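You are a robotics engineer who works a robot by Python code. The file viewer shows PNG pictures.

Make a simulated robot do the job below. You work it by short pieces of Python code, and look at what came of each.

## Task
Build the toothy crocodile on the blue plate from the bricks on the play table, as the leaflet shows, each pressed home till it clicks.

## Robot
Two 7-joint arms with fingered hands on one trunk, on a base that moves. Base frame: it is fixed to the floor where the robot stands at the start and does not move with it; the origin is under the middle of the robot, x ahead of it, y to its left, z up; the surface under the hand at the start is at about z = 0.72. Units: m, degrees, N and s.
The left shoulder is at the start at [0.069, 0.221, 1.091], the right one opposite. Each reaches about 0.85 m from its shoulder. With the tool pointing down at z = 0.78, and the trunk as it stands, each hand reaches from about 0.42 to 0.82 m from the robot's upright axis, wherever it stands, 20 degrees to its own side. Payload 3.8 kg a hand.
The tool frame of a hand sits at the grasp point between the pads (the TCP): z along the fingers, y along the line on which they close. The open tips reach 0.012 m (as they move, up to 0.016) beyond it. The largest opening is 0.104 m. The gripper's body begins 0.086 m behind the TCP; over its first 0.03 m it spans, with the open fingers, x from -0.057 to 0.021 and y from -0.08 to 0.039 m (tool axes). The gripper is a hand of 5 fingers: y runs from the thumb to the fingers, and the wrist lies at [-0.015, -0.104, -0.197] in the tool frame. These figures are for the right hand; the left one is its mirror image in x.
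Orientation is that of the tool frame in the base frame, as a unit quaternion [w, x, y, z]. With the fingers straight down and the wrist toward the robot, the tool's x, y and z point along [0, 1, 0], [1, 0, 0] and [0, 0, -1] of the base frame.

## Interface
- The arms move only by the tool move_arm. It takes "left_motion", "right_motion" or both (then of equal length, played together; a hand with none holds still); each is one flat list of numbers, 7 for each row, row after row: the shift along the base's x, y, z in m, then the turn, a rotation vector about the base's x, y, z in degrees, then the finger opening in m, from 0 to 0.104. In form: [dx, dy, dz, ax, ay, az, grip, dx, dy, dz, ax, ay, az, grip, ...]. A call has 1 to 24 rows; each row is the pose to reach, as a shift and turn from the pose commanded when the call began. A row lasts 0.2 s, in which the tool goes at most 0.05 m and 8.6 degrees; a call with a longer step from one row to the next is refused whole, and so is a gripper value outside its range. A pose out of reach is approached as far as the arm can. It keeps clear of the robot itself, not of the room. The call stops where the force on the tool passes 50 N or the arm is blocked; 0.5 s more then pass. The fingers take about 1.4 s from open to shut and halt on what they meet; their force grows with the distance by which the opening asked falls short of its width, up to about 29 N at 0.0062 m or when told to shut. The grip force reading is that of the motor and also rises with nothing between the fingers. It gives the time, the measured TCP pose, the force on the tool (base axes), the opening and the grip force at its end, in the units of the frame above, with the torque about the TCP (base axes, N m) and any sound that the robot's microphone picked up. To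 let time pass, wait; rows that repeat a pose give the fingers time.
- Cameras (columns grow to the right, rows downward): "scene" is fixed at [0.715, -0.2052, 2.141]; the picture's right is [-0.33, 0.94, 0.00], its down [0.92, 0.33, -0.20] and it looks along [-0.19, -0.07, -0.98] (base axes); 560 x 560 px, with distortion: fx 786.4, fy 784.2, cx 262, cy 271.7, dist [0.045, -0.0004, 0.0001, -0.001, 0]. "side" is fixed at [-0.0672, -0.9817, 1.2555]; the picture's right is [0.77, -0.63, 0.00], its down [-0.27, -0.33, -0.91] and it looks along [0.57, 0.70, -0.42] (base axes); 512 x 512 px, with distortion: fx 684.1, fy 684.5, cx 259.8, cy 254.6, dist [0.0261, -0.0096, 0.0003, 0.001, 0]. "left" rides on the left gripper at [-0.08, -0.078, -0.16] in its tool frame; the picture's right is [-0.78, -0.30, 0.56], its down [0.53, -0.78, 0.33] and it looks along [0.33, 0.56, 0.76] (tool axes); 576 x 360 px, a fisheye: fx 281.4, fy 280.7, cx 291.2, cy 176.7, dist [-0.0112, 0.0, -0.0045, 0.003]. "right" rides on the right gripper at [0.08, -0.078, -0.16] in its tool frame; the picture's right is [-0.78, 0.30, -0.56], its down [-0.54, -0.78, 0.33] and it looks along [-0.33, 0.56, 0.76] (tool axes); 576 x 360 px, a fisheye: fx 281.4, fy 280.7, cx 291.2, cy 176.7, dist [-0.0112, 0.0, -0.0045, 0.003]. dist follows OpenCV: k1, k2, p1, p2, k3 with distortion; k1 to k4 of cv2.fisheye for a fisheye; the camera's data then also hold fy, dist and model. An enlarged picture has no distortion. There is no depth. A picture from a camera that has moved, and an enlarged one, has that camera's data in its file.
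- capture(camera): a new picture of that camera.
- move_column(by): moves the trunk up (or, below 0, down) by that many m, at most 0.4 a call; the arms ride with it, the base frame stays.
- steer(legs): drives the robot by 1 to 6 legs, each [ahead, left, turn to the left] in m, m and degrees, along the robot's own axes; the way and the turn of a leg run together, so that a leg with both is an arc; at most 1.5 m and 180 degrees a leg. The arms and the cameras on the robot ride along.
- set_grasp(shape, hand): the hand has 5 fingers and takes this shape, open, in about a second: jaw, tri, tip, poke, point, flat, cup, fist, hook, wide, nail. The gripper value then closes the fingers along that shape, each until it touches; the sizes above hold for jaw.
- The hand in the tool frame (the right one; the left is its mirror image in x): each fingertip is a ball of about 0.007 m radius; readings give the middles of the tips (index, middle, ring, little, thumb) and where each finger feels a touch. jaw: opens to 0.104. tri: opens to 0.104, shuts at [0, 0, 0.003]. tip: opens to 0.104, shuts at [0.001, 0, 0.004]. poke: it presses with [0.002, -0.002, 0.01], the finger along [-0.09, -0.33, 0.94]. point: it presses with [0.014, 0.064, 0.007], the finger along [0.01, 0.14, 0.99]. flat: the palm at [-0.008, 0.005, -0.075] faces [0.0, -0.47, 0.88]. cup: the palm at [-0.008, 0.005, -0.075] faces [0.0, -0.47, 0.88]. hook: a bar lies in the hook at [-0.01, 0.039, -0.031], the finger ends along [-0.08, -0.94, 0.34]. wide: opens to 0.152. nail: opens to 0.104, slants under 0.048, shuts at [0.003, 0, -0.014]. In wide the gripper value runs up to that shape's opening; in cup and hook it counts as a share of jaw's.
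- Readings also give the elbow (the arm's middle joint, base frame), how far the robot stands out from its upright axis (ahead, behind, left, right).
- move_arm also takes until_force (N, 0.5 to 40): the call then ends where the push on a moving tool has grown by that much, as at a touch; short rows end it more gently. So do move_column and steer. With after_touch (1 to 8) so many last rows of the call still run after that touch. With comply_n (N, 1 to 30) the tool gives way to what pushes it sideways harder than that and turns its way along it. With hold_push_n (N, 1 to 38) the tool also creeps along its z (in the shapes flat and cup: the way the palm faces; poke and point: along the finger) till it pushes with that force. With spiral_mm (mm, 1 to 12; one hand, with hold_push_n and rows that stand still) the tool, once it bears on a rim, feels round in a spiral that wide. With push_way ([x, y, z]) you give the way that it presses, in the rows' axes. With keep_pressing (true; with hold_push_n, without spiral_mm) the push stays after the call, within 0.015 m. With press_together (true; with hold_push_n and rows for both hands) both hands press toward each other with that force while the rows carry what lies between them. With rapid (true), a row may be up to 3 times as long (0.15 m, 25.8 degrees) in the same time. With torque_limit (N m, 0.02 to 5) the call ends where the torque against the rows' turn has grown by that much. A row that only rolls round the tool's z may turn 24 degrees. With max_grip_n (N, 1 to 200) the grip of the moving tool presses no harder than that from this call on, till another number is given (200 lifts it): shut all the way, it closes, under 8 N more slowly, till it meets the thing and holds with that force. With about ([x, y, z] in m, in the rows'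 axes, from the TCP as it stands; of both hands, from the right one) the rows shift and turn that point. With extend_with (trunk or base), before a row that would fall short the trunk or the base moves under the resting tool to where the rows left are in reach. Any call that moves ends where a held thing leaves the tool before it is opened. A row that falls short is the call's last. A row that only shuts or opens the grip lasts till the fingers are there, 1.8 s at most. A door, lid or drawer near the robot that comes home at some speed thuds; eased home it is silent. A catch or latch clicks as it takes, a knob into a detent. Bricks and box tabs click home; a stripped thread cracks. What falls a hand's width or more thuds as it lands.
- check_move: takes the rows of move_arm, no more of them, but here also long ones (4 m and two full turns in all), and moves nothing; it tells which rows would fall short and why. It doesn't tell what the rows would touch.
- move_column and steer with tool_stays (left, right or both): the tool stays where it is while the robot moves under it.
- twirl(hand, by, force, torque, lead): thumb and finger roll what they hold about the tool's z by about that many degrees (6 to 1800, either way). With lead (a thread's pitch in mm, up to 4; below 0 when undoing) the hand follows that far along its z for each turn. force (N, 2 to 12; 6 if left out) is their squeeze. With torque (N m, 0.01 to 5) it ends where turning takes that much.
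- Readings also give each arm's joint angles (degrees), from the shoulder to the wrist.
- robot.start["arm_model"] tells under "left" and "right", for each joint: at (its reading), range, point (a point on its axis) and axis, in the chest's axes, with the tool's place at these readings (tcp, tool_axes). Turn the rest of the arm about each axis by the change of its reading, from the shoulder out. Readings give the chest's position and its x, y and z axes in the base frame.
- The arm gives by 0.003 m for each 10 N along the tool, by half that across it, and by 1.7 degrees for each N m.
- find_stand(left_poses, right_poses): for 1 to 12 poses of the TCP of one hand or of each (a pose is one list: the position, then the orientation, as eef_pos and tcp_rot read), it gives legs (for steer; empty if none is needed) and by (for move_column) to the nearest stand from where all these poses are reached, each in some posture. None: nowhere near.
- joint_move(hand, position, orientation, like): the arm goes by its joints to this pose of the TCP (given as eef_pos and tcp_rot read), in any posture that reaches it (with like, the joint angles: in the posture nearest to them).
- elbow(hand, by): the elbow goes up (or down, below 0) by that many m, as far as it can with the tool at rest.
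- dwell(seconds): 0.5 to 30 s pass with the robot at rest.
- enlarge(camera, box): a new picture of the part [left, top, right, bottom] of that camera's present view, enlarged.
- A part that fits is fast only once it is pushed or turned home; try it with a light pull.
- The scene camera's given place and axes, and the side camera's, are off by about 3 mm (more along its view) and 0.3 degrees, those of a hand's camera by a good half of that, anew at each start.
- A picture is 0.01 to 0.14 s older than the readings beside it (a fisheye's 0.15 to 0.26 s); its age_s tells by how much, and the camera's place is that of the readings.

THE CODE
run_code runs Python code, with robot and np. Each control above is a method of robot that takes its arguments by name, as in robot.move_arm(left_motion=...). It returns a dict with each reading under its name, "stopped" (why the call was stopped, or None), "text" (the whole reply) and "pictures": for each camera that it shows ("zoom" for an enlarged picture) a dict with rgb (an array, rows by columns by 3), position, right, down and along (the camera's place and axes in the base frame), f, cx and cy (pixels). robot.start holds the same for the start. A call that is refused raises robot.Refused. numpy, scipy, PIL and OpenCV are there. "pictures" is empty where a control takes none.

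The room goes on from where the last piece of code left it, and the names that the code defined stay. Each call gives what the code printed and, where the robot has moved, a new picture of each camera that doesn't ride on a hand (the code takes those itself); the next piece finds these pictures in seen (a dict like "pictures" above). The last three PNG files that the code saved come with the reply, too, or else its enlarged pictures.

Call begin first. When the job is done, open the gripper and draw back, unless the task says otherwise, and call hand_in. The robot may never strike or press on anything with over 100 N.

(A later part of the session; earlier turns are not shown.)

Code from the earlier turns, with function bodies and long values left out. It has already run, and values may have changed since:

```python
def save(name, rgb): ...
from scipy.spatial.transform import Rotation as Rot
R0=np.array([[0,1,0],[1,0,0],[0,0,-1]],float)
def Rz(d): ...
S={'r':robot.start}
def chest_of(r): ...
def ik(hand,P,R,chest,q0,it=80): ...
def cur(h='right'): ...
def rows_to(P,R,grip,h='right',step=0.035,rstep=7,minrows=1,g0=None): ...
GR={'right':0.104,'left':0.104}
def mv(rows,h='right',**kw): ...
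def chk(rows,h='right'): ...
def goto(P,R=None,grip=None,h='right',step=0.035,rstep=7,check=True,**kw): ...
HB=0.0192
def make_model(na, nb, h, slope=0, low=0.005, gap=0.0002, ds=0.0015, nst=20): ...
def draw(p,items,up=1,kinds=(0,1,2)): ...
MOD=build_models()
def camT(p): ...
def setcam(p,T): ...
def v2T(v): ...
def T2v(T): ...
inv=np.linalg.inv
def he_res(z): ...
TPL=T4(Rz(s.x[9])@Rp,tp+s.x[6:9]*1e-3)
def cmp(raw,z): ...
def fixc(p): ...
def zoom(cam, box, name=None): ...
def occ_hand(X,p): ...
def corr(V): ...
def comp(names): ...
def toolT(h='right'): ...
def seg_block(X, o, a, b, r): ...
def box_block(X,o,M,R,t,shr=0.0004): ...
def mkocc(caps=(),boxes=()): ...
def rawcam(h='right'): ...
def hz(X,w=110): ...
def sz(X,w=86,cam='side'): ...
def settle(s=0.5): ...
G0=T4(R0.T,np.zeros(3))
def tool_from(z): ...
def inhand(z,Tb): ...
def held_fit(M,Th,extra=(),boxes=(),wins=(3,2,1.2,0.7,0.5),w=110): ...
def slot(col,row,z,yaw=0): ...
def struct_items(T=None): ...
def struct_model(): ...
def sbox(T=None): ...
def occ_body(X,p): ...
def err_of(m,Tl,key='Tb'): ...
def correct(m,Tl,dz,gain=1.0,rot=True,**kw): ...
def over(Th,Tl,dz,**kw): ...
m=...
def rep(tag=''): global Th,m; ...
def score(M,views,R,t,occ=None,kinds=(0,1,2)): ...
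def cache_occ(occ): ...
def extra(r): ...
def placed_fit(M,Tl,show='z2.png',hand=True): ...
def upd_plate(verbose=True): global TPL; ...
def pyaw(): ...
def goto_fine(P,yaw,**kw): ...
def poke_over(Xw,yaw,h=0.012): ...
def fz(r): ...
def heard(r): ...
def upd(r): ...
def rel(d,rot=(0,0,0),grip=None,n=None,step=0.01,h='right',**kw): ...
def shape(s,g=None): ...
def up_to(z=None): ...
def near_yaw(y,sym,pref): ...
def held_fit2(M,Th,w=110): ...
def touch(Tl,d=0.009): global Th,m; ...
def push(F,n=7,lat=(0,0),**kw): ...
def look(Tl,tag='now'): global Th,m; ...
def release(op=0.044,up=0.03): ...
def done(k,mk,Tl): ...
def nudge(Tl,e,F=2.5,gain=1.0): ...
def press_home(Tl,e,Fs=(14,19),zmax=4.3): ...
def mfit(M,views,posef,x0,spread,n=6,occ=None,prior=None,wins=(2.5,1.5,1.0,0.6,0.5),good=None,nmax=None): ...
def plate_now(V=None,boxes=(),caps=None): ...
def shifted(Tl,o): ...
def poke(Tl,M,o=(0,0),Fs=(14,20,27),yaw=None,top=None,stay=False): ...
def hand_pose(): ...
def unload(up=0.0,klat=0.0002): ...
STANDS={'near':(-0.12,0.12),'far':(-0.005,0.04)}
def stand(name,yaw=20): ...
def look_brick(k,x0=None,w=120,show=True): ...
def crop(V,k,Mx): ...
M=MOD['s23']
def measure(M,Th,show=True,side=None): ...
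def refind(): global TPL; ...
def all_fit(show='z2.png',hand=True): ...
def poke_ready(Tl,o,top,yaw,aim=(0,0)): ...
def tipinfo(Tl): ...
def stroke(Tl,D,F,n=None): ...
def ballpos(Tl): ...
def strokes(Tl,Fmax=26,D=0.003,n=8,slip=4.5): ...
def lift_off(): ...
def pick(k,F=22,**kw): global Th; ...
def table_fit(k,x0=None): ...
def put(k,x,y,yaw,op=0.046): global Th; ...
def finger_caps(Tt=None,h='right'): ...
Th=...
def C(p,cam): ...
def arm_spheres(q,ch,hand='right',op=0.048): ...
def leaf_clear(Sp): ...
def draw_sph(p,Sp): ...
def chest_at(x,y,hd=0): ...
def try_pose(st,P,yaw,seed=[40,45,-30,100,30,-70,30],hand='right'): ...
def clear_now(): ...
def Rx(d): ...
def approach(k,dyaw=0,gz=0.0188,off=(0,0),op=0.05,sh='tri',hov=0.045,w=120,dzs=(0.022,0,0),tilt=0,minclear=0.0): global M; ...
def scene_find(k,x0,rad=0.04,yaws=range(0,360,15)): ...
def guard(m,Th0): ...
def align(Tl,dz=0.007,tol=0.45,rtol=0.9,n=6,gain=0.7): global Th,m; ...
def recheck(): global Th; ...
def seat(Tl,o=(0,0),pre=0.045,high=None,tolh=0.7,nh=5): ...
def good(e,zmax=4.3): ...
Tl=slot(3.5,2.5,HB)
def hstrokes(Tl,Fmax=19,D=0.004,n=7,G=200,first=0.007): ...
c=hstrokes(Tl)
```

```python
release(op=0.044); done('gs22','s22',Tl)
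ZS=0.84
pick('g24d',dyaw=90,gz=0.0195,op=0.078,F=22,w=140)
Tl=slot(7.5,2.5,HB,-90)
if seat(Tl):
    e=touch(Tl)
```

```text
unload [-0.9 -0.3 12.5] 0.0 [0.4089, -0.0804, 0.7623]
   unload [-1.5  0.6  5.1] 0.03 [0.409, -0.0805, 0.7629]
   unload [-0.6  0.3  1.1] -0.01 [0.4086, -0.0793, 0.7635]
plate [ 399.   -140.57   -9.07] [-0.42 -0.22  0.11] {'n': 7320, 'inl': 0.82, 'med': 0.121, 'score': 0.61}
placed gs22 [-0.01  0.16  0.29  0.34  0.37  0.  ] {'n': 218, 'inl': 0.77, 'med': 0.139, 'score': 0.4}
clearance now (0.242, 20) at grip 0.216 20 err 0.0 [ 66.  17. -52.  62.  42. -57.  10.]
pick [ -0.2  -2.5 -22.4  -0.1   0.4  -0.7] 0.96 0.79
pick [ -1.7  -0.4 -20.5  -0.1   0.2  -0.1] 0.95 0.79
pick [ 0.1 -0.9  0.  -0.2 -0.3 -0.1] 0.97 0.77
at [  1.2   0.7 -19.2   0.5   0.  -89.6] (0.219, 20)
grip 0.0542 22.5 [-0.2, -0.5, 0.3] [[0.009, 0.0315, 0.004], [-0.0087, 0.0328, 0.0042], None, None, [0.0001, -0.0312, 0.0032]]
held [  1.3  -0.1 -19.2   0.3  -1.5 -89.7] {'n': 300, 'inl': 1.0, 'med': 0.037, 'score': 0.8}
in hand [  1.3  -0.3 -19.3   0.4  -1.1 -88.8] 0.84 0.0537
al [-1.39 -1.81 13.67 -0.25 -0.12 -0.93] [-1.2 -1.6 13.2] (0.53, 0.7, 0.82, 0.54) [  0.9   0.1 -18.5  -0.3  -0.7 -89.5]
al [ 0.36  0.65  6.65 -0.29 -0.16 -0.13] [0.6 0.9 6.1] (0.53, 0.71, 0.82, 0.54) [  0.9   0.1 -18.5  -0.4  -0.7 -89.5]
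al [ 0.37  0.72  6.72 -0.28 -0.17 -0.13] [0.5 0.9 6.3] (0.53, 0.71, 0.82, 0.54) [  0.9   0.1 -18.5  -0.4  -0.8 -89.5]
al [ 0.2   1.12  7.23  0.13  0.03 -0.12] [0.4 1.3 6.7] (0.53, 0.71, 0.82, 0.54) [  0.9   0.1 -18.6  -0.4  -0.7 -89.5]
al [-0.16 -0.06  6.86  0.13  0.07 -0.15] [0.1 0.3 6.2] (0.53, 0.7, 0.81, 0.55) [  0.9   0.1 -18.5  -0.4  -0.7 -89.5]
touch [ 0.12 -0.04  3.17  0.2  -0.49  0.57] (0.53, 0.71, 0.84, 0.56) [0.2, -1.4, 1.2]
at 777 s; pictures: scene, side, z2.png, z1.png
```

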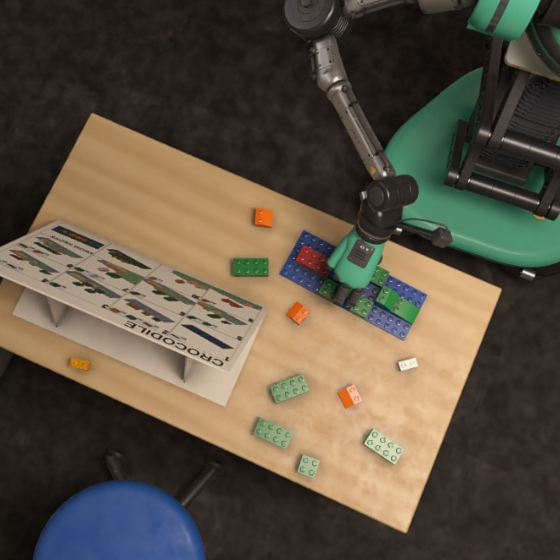

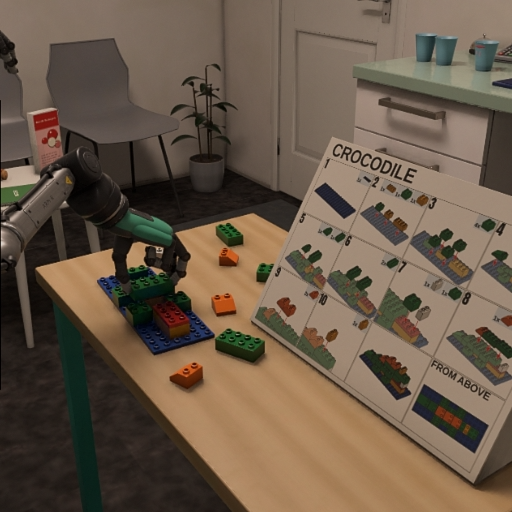

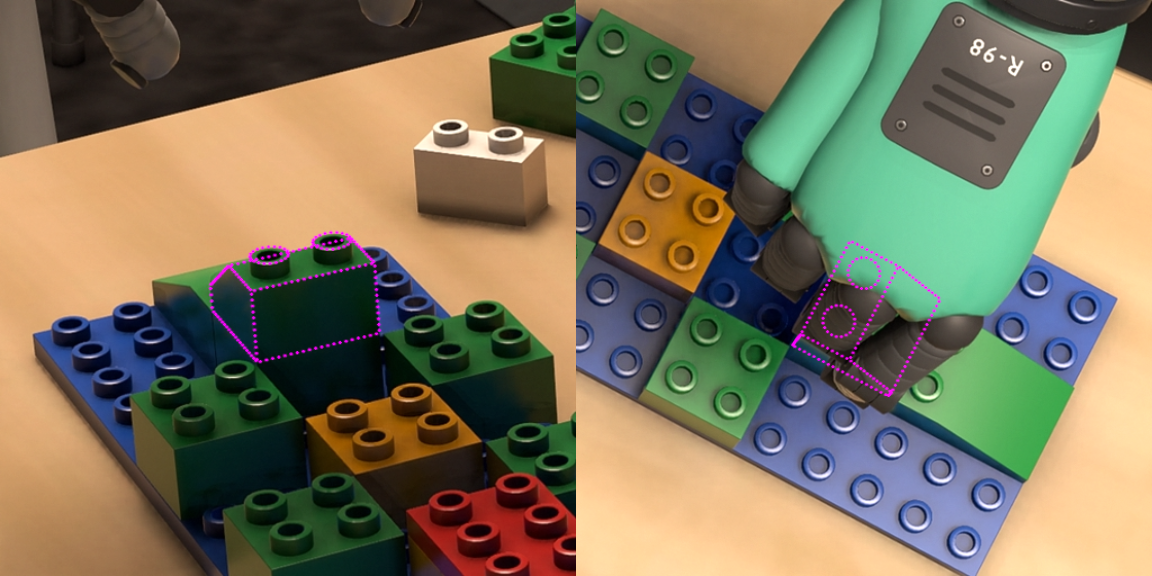

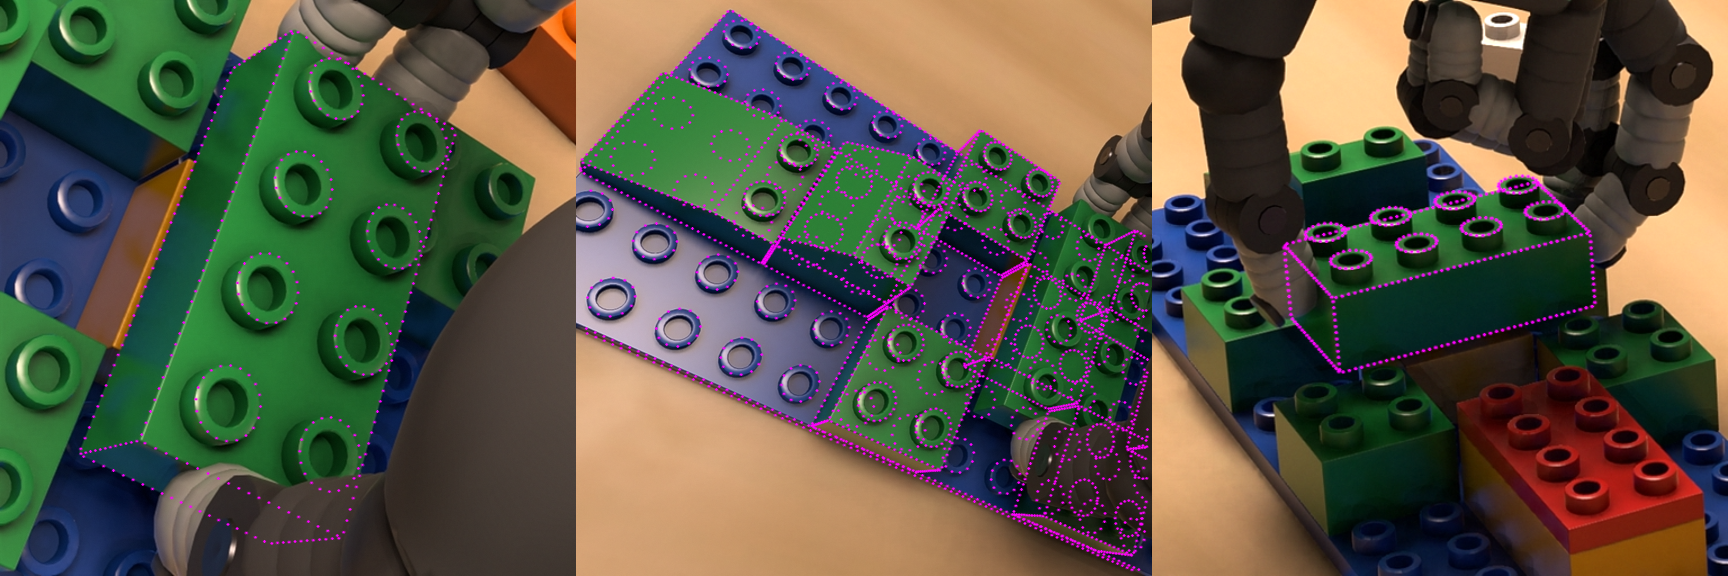

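```python
c=hstrokes(Tl); print('click',c)
release(op=0.076); done('g24d','24',Tl)
if c:
    stand('far')
    pick('g24a',dyaw=90,gz=0.020,op=0.078,F=22,w=140)
```

```text
stroke [-2.5, -1.2, 9.4] [-0.03, 0.05, 0.04]
now [ 0.13  0.01  2.86  0.25 -1.25  0.44] (0.53, 0.7, 0.84, 0.55) [  0.7  -0.3 -17.9  -1.5  -1.7 -89. ]
stroke [-2.6, -1.7, 13.0] [-0.01, 0.09, 0.03]
now [ 0.23  0.04  0.22  0.19 -1.62  0.3 ] (0.53, 0.69, 0.84, 0.55) [  0.4  -0.4 -17.7  -1.9  -1.9 -89.2]
HEARD click
stroke [-3.6, -2.9, 19.3] [-0.01, 0.13, -0.08]
now [ 0.16  0.02 -0.07  0.13 -0.59  0.41] (0.54, 0.71, 0.84, 0.54) [  0.4  -0.8 -17.2  -1.3  -1.  -88.9]
click True
   unload [-4.9 -3.6 19. ] -0.14 [0.3992, -0.1407, 0.7634]
   unload [ 1.1 -0.1  5.2] 0.02 [0.3989, -0.1416, 0.7634]
   unload [ 1.8 -0.7  2.4] 0.02 [0.3979, -0.1408, 0.7639]
   unload [0.  0.  3.2] 0.01 [0.3971, -0.1422, 0.7637]
   unload [-0.5  0.9 -1.2] -0.02 [0.3972, -0.1424, 0.764]
plate [ 397.23 -140.58   -9.2 ] [-1.81 -0.33 -0.05] {'n': 6496, 'inl': 0.77, 'med': 0.135, 'score': 0.51}
placed g24d [ 0.1  -0.16  0.37  0.03  0.15  0.4 ] {'n': 407, 'inl': 0.77, 'med': 0.165, 'score': 0.43}
stand None [-0.0072, 0.0352, -0.1] [57.8, 42.2, -43.9, 114.6, 45.0, -81.4, 31.3] [0.242, -0.3655, 0.9438]
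clearance now (0.122, 20) at grip 0.111 20 err 0.0 [ 75.   7. -48.  36.  77. -68. -63.]
pick [  0.7  -0.2 -22.6  -0.2   0.5   0.1] 0.94 0.79
pick [ -1.6   1.1 -21.9   0.1  -0.    0.1] 0.97 0.79
pick [-0.7 -1.5  0.3  0.1  0.1  0.1] 0.98 0.78
at [  0.3   0.7 -20.2   0.1   0.2 -89.9] (0.11, 20)
grip 0.0548 22.1 [0.6, -0.1, 0.5] [[0.0092, 0.0331, 0.0039], [-0.0087, 0.0331, 0.0036], None, None, [0.0, -0.0317, 0.0027]]
held [  1.7  -0.3 -19.9   0.   -1.3 -89.4] {'n': 296, 'inl': 0.97, 'med': 0.041, 'score': 0.85}
at 812 s; pictures: scene, side, z2.png, z1.png
```

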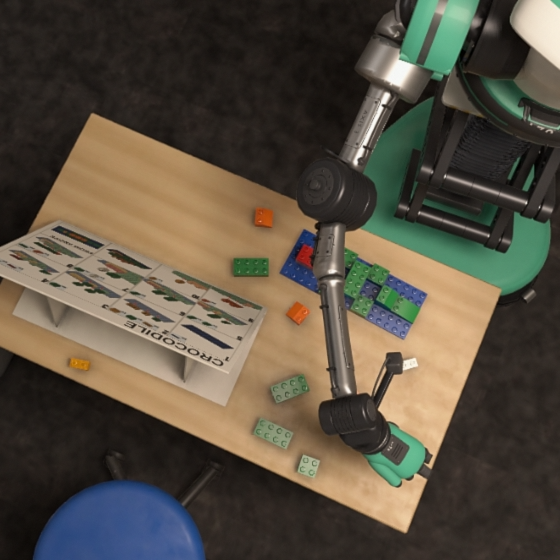

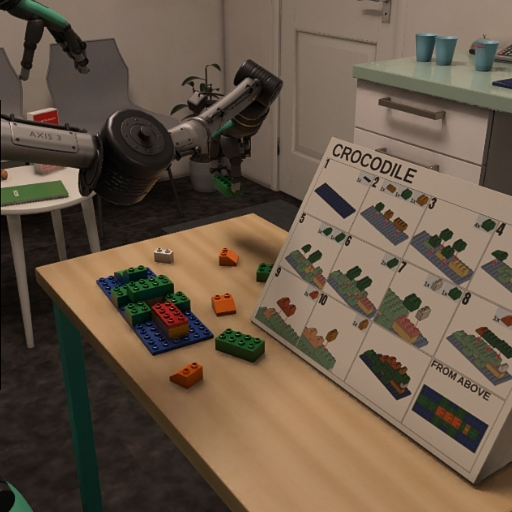

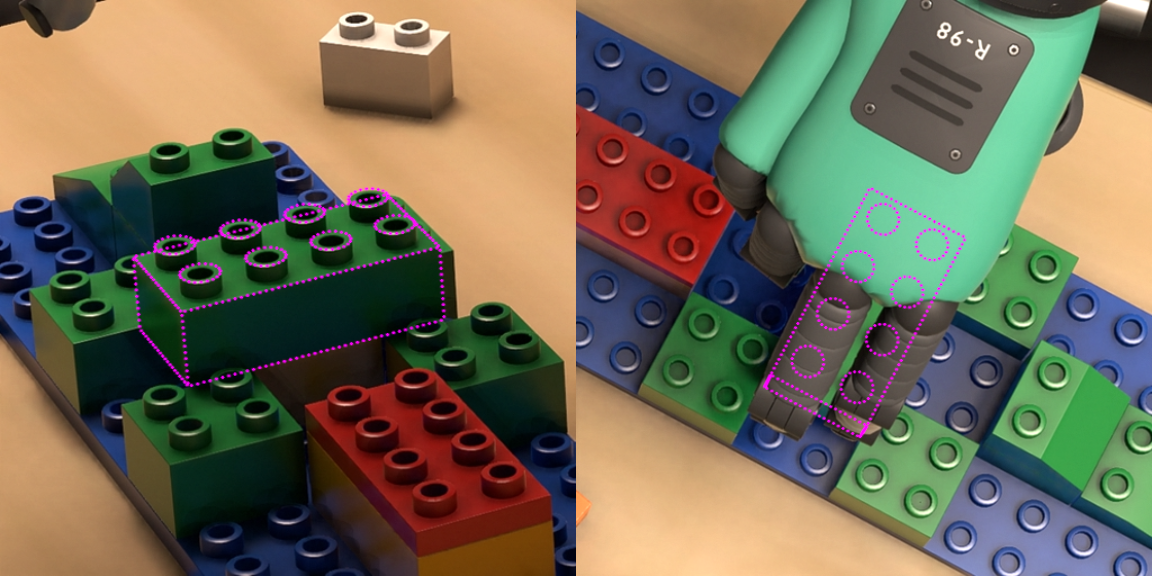

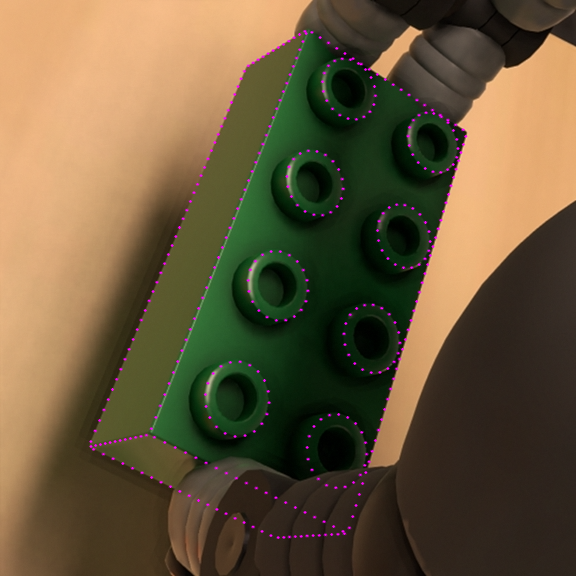

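```python
def seat(Tl,o=(0,0),pre=0.045,high=None,tolh=0.7,nh=5,dz=0.007):
    up_to(); Ts=shifted(Tl,o); T=TPL@Ts@inv(Th)@inv(G0)
    goto((T[0,3],T[1,3],max(cur()[0][2],T[2,3]+pre)),T[:3,:3]); settle(); recheck()
    if high:
        over(Th,Ts,high+0.005,step=0.015); settle(); align(Ts,high,tol=tolh,n=nh)
        r=rel((0,0,dz+0.001-high),step=0.002,until_force=4); settle()
        if r['stopped']: print('touched early',r['right_contact_force']); look(Tl); return False
    else:
        over(Th,Ts,0.03,step=0.02); over(Th,Ts,dz+0.006,step=0.01,until_force=5); settle()
    align(Tl,dz); return True
def work_in(Tl,e,zmax=4.1,n=6):
    for i in range(n):
        if good(e,zmax): return True
        if m['q'][2]<0.55 or np.abs(e[3:]).max()>7 or np.hypot(e[0],e[1])>3: print('too far off'); return False
        e=nudge(Tl,e)
    return good(e,zmax)
stand('near')
Tl=slot(9.5,2.5,HB,-90)
if seat(Tl,o=(0,-0.002),high=0.028,dz=0.0095):
    e=touch(Tl,0.011); ok=work_in(Tl,e); print('in',ok)
```

```text
stand None [-0.1223, 0.1216, 0.2] [57.8, 43.3, -44.3, 115.2, 45.2, -80.9, 31.6] [0.1272, -0.2891, 0.944]
in hand [  1.5   0.1 -20.    0.4  -0.5 -90. ] 0.81 0.053
al [-2.3  -1.92 34.12 -0.02  0.43 -0.2 ] [-2.1 -1.7 33.6] (0.53, 0.63, 0.81, 0.51) [  1.3   0.3 -19.5   0.3  -0.2 -90. ]
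al [ 0.43 -0.45 27.97 -0.37 -0.25  0.25] [ 0.6 -0.3 27.5] (0.51, 0.62, 0.8, 0.57) [  1.4   0.3 -19.7   0.2  -0.1 -90.1]
al [ 3.63  0.57 10.56 -0.31 -0.33  0.24] [ 3.7  0.6 10.3] (0.52, 0.63, 0.81, 0.51) [  1.5   0.2 -19.7   0.2  -0.2 -90.1]
al [ 0.23 -0.73  9.26 -0.15 -1.1   0.12] [ 0.4 -0.7  9. ] (0.53, 0.61, 0.79, 0.52) [  1.5  -0.1 -19.9  -0.8  -0.8 -89.7]
al [-0.16 -0.39  9.89  0.06 -0.39  0.21] [ 0.1 -0.3  9.5] (0.53, 0.63, 0.78, 0.53) [  1.4  -0.1 -20.   -0.7  -0.8 -89.6]
touch [ 0.25  0.1   2.93 -0.01 -0.8   0.06] (0.51, 0.65, 0.83, 0.52) [0.1, 1.1, 1.0]
in True
at 831 s; pictures: scene, side, z1.png
```

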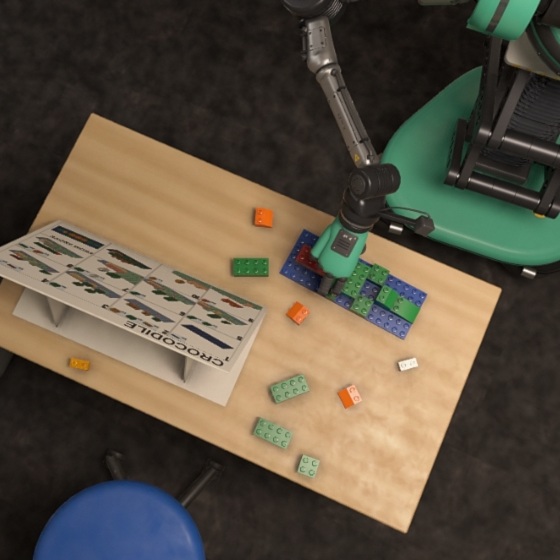

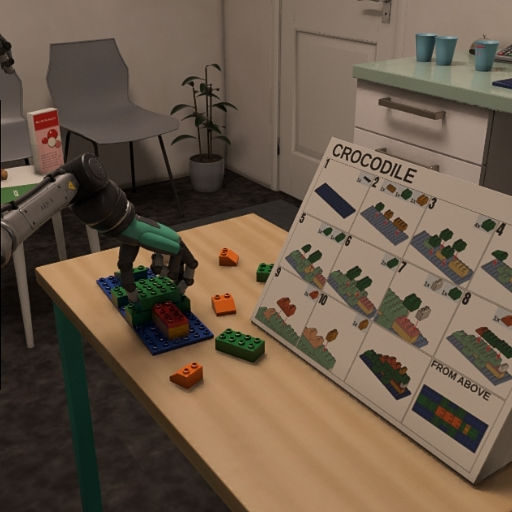

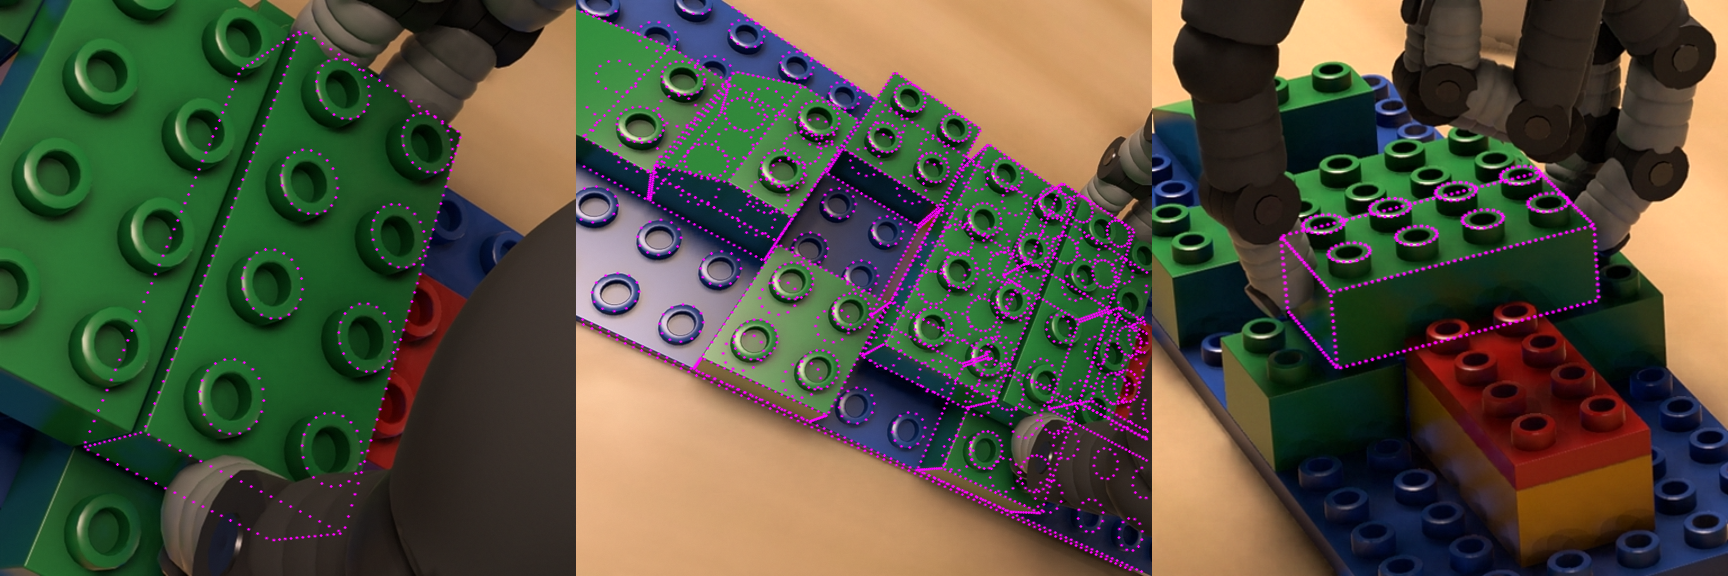

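```python
c=hstrokes(Tl,Fmax=21); print('click',c)
release(op=0.076); done('g24a','24',Tl)
for st in [(-0.005,0.04),(-0.005,0.1),(-0.05,0.12)]:
    for z in (0.74,0.84):
        c_=chest_at(*st); q,err,mg,pts=ik('right',np.array((0.618,-0.1875,z)),Rz(-49.3)@R0,c_,[40,45,-30,100,30,-70,30],100)
        print(st,z,round(err,4),round(mg),leaf_clear(arm_spheres(q,c_,op=0.078)),np.round(q),np.round(pts[3],2))
```

```text
HEARD click
stroke [-2.2, -0.8, 7.9] [-0.04, -0.05, 0.06]
now [ 0.38  0.08 -0.21  0.05 -0.87 -0.08] (0.51, 0.65, 0.85, 0.5) [  1.2  -0.7 -19.3  -1.4  -0.9 -90.1]
click True
   unload [-2.5 -0.8  7.8] 0.03 [0.3914, -0.1727, 0.7646]
   unload [ 2.  -0.7  3.4] -0.01 [0.3891, -0.1725, 0.7655]
   unload [-0.9 -0.4  1.3] -0.04 [0.3902, -0.1736, 0.7654]
plate [ 396.29 -141.14   -9.35] [-1.18 -0.55  0.01] {'n': 6792, 'inl': 0.78, 'med': 0.128, 'score': 0.52}
placed g24a [ 0.07  0.07  0.05  0.14 -0.04 -0.16] {'n': 369, 'inl': 0.81, 'med': 0.13, 'score': 0.42}
(-0.005, 0.04) 0.74 0.0 20 (0.04378894026998564, 28) [ 49.  22. -36.  84.   1. -95.  74.] [ 0.25 -0.27  0.88]
(-0.005, 0.04) 0.84 0.0 12 (0.02494907337333297, 32) [  71.   35.  -56.   90.   26. -103.   85.] [ 0.29 -0.33  0.97]
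(-0.005, 0.1) 0.74 0.0 24 (0.04378894026998556, 28) [ 49.  30. -35.  85.   7. -91.  73.] [ 0.24 -0.25  0.9 ]
(-0.005, 0.1) 0.84 0.0 17 (0.024949073373332943, 32) [ 70.  43. -55.  91.  29. -98.  81.] [ 0.27 -0.3   0.98]
(-0.05, 0.12) 0.74 0.0 30 (0.04378894026998585, 28) [ 56.  26. -35.  71.   7. -85.  69.] [ 0.22 -0.21  0.91]
(-0.05, 0.12) 0.84 0.0 21 (0.024949073373332957, 32) [ 69.  34. -46.  77.  22. -94.  71.] [ 0.24 -0.25  0.97]
at 841 s; pictures: scene, side, z1.png, z2.png
```

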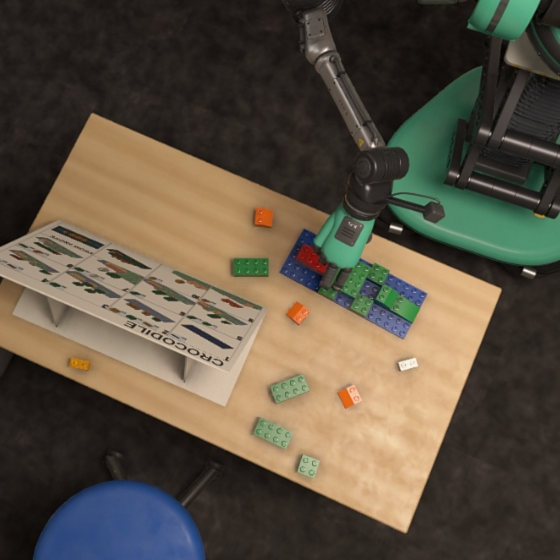

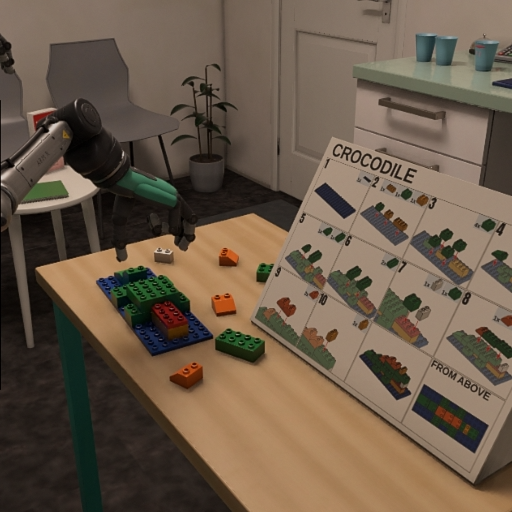

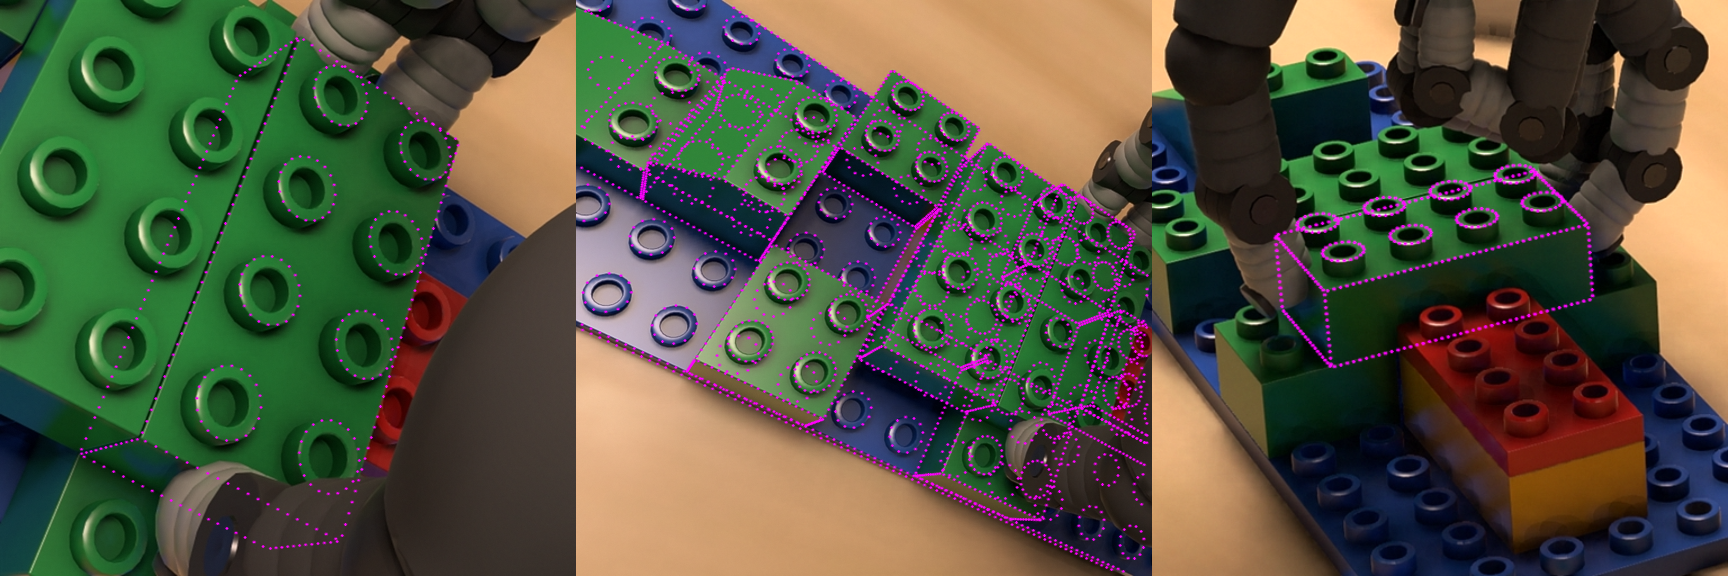

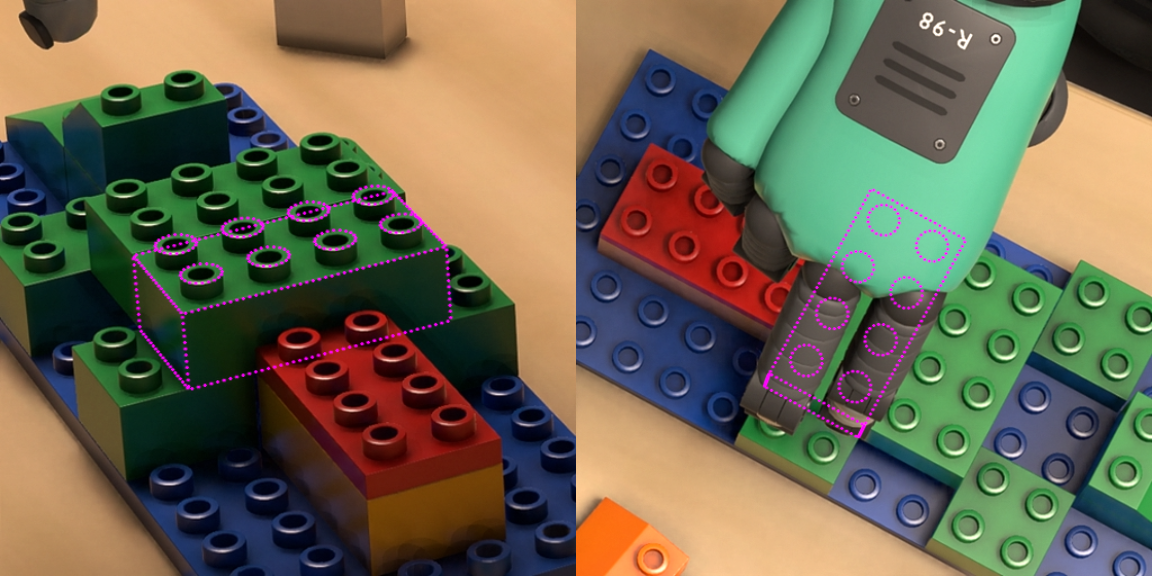

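```python
def path_clear(rows,h='right'):
    p0,Rc=cur(h); q=np.array(S['r'][h+'_joint angles']); ch=chest_of(S['r']); best=(9,None,None)
    for i,row in enumerate(rows):
        if i%2 and i<len(rows)-1: continue
        q,err,mg,pts=ik(h,p0+np.array(row[:3]),Rot.from_rotvec(np.radians(row[3:6])).as_matrix()@Rc,ch,q,8)
        c,j=leaf_clear(arm_spheres(q,ch,h,op=max(0.03,S['r'][h+'_opening'])))
        if c<best[0]: best=(round(c,3),j,i)
    return best
def goto(P,R=None,grip=None,h='right',step=0.035,rstep=7,check=True,minclear=0.003,**kw):
    if R is None: R=cur(h)[1]
    elif np.isscalar(R): R=Rz(R)@R0
    grip=GR[h] if grip is None else grip
    if check:
        pc=path_clear(rows_to(P,R,grip,h,0.03,7),h)
        if pc[0]<minclear: raise RuntimeError('leaflet too near on the way %s'%(pc,))
    for _ in range(4):
        rows=rows_to(P,R,grip,h,step,rstep); part=len(rows)>24; rows=rows[:24]
        if check:
            ok,tx=chk(rows,h)
            if not ok: raise RuntimeError(tx)
        r=mv(rows,h,**kw)
        if r['stopped'] or not part: break
    if r['stopped']: print('STOPPED',r['stopped'])
    return r
STANDS['mid2']=(-0.05,0.12)
stand('mid2')
pick('g24c',dyaw=-90,gz=0.020,op=0.078,F=22,w=140)
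stand('near')
Tl=slot(5.5,2.5,HB,90)
up_to(); T=TPL@Tl@inv(Th)@inv(G0); goto((T[0,3],T[1,3],cur()[0][2]),T[:3,:3]); settle(); recheck()
over(Th,Tl,0.033,step=0.012); settle(); print(align(Tl,0.026,tol=0.4,rtol=0.5,n=7))
```

```text
stand None [-0.0467, 0.117, 0.4] [56.8, 43.2, -43.5, 115.7, 45.0, -81.4, 32.1] [0.2, -0.2906, 0.9422]
clearance now (0.025, 32) at grip 0.044 28 err 0.0 [ 60.  32. -45.  73.  15. -85.  75.]
pick [ -0.9  -1.5 -21.8  -0.3  -0.1  -0.1] 0.98 0.78
pick [  1.5  -0.4 -21.7  -0.3  -0.1  -0.1] 0.97 0.74
pick [ 0.3 -0.8 -1.7  0.3  0.1  0. ] 0.97 0.73
at [ -0.7  -0.5 -19.6   0.5  -0.1  90. ] (0.044, 28)
grip 0.0548 21.8 [-0.1, -0.6, 0.3] [[0.0088, 0.033, 0.0042], [-0.0085, 0.0317, 0.0038], None, None, [0.0, -0.0314, 0.0029]]
held [  0.9  -0.5 -19.8   0.3  -0.2  89.7] {'n': 288, 'inl': 0.99, 'med': 0.035, 'score': 0.66}
stand None [-0.1204, 0.1167, -0.4] [56.2, 43.8, -42.8, 116.3, 45.6, -81.1, 31.5] [0.1172, -0.2882, 0.942]
in hand [  1.   -0.7 -20.   -0.    0.3  90.3] 0.83 0.0548
al [ 3.98  1.68 33.69  0.48 -0.32 -0.38] [ 3.8  1.4 33. ] (0.52, 0.62, 0.78, 0.56) [  0.7  -0.4 -19.3   0.3   0.8  90.1]
al [-0.82 -0.44 26.    0.05 -0.13 -1.78] [-1.  -0.8 25.4] (0.52, 0.61, 0.79, 0.57) [  0.5  -0.  -19.3   0.3   0.5  88.7]
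al [-0.94 -0.39 26.64  0.14  0.09  1.14] [-1.1 -0.7 26. ] (0.53, 0.61, 0.79, 0.54) [  0.6  -0.9 -19.3   0.2   0.7  90.1]
al [-1.56  0.44 26.13 -0.15 -0.06  0.38] [-1.7  0.2 25.6] (0.52, 0.61, 0.81, 0.53) [  0.5  -0.9 -19.2   0.2   0.6  90.1]
al [-1.17  0.48 26.06 -0.16 -0.14 -0.05] [-1.3  0.3 25.6] (0.52, 0.62, 0.8, 0.53) [  0.5  -0.6 -19.2   0.2   0.6  89.7]
al [ 0.25 -0.16 25.65 -0.17 -0.05 -0.07] [ 0.1 -0.4 25.1] (0.51, 0.61, 0.79, 0.54) [  0.5  -0.6 -19.2   0.2   0.6  89.6]
True
at 874 s; pictures: scene, side, z1.png
```

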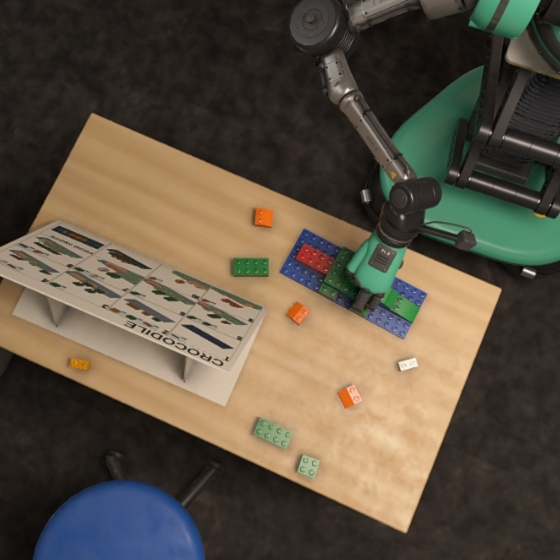

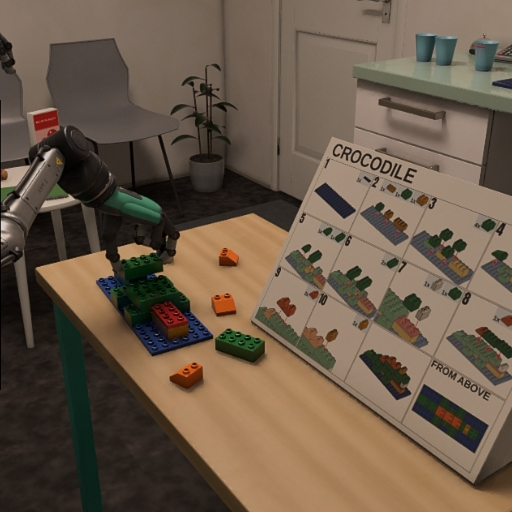

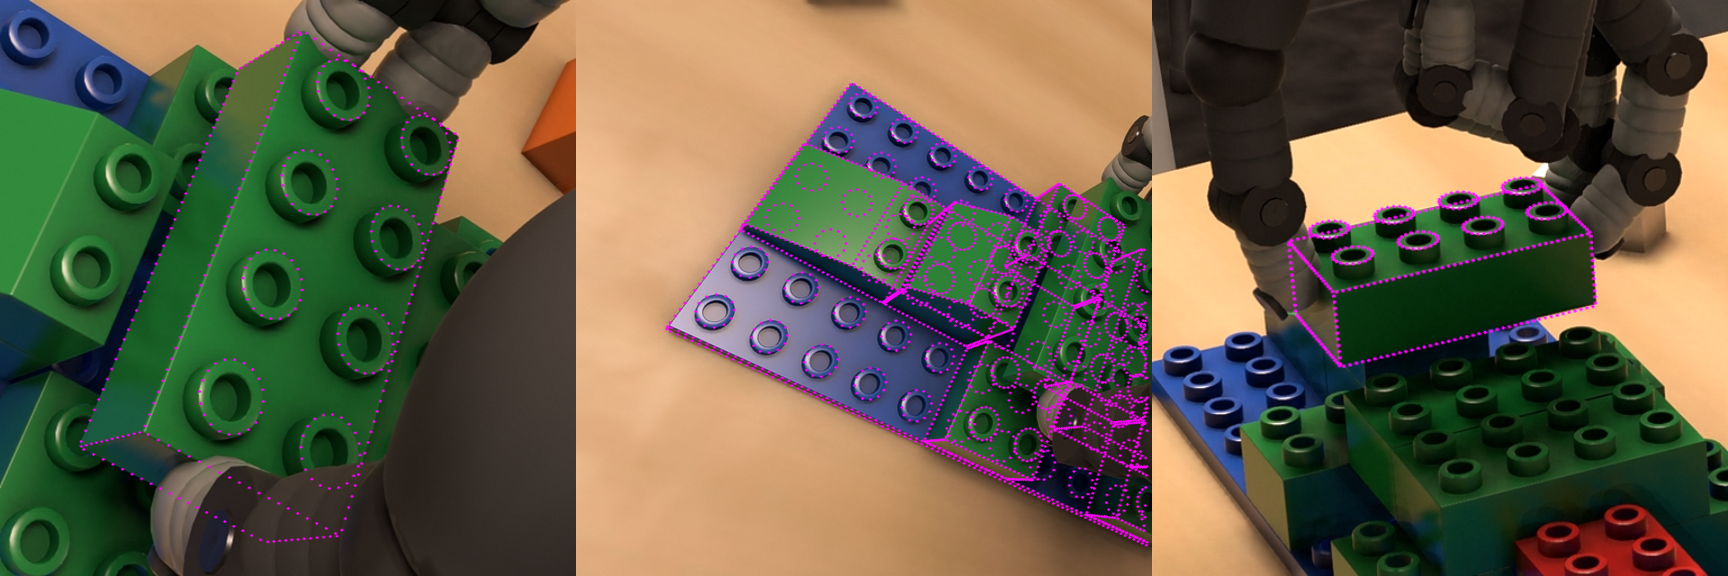

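```python
rel((0,0,-0.004),n=4,until_force=3); settle()
print(align(Tl,0.0212,tol=0.35,rtol=0.5,n=6))
r=rel((0,0,-0.009),n=9,until_force=3); r=settle(); print(r['right_contact_force']); e=look(Tl)
```

```text
al [-1.22  0.12 22.09 -0.08 -0.15 -0.1 ] [-1.4 -0.1 21.6] (0.52, 0.62, 0.79, 0.56) [  0.5  -0.7 -19.3   0.3   0.6  89.6]
al [-0.23  0.36 21.72 -0.11 -0.17 -0.09] [-0.4  0.1 21.2] (0.52, 0.62, 0.79, 0.56) [  0.5  -0.7 -19.2   0.3   0.6  89.6]
al [ 0.71 -0.07 21.3   0.06  0.61 -0.07] [ 0.6 -0.2 20.9] (0.51, 0.62, 0.78, 0.55) [  0.5  -0.7 -19.3   0.2   0.6  89.6]
al [-0.24 -0.02 20.91 -0.06 -0.11 -0.11] [-0.4 -0.3 20.5] (0.53, 0.62, 0.79, 0.56) [  0.5  -0.7 -19.3   0.3   0.7  89.6]
True
[-1.8, -0.4, -0.4]
now [ 0.18 -0.16 11.84 -0.15  0.26  0.04] (0.51, 0.63, 0.77, 0.62) [  0.5  -0.8 -19.2  -0.1   0.9  89.7]
at 882 s; pictures: scene, side, z1.png
```

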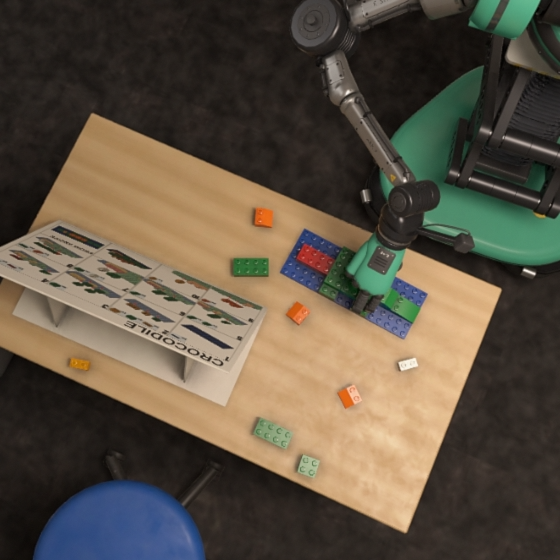

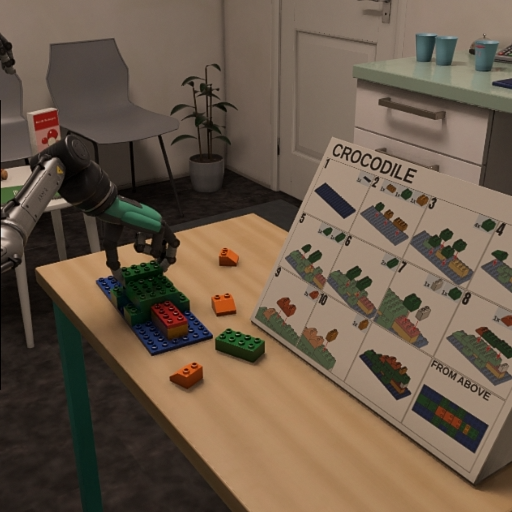

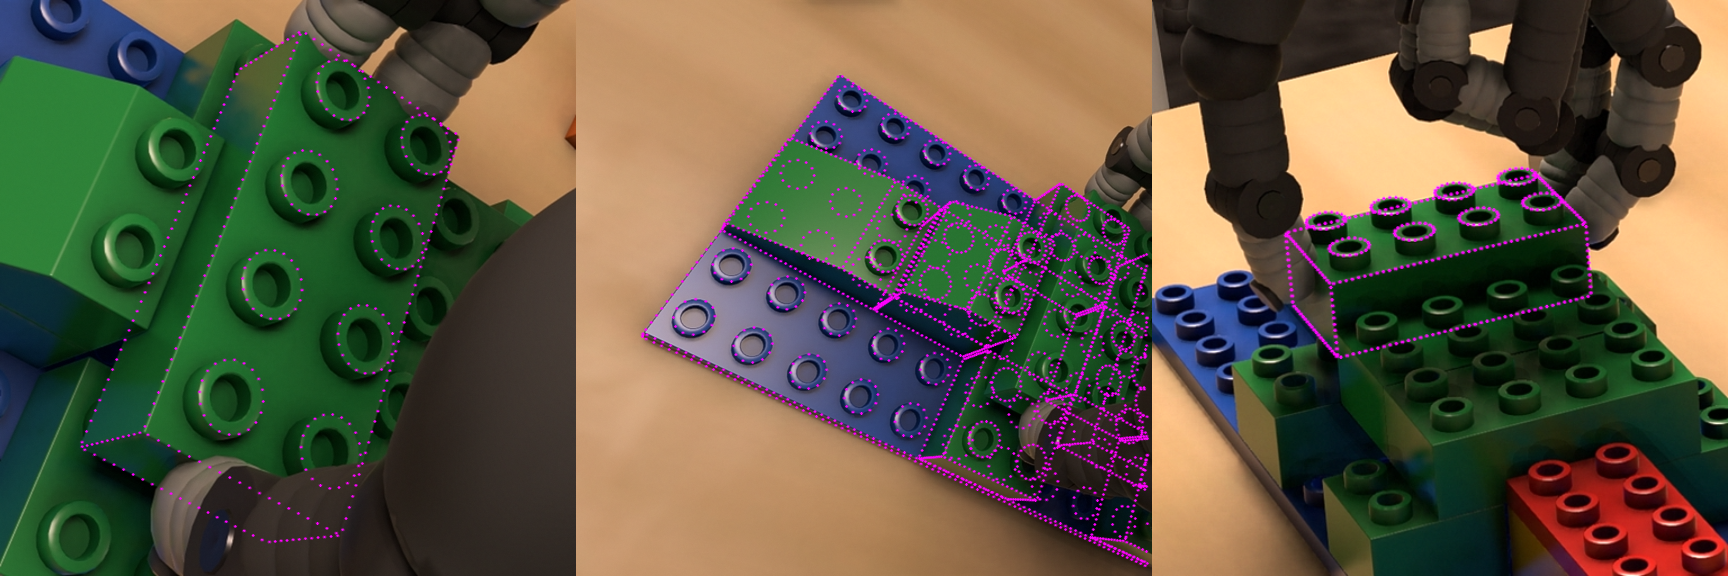

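```python
e=touch(Tl,0.012); ok=work_in(Tl,e); print('in',ok)
if ok:
    c=hstrokes(Tl,Fmax=21); print('click',c)
    release(op=0.076); done('g24c','24',Tl)
```

```text
touch [-0.19 -0.05  3.21 -0.13  0.49 -0.12] (0.52, 0.63, 0.75, 0.61) [-0.4, 0.2, 2.0]
in True
stroke [-2.6, -0.3, 9.7] [-0.08, 0.03, -0.02]
now [-0.17 -0.26  1.41 -0.73  1.13  0.02] (0.52, 0.64, 0.72, 0.39) [  0.9  -1.2 -18.9  -1.1   1.3  89.7]
HEARD click
stroke [-1.6, -0.7, 15.7] [-0.01, 0.12, -0.01]
now [-0.3  -0.18 -0.33 -0.23  0.69 -0.09] (0.51, 0.63, 0.78, 0.45) [  0.6  -1.3 -18.6  -0.2   1.5  89.6]
click True
   unload [-2.7 -0.3 14.4] -0.05 [0.4024, -0.108, 0.765]
   unload [2.  0.7 4.6] -0.01 [0.4022, -0.1084, 0.7643]
   unload [-0.6  0.3  1.2] -0.05 [0.4005, -0.1091, 0.7643]
plate [ 396.01 -140.29   -9.26] [-0.62 -0.03  0.23] {'n': 7257, 'inl': 0.79, 'med': 0.128, 'score': 0.53}
placed g24c [-0.11 -0.04  0.13 -0.16 -0.66  0.13] {'n': 352, 'inl': 0.81, 'med': 0.088, 'score': 0.42}
at 897 s; pictures: scene, side, z1.png, z2.png
```

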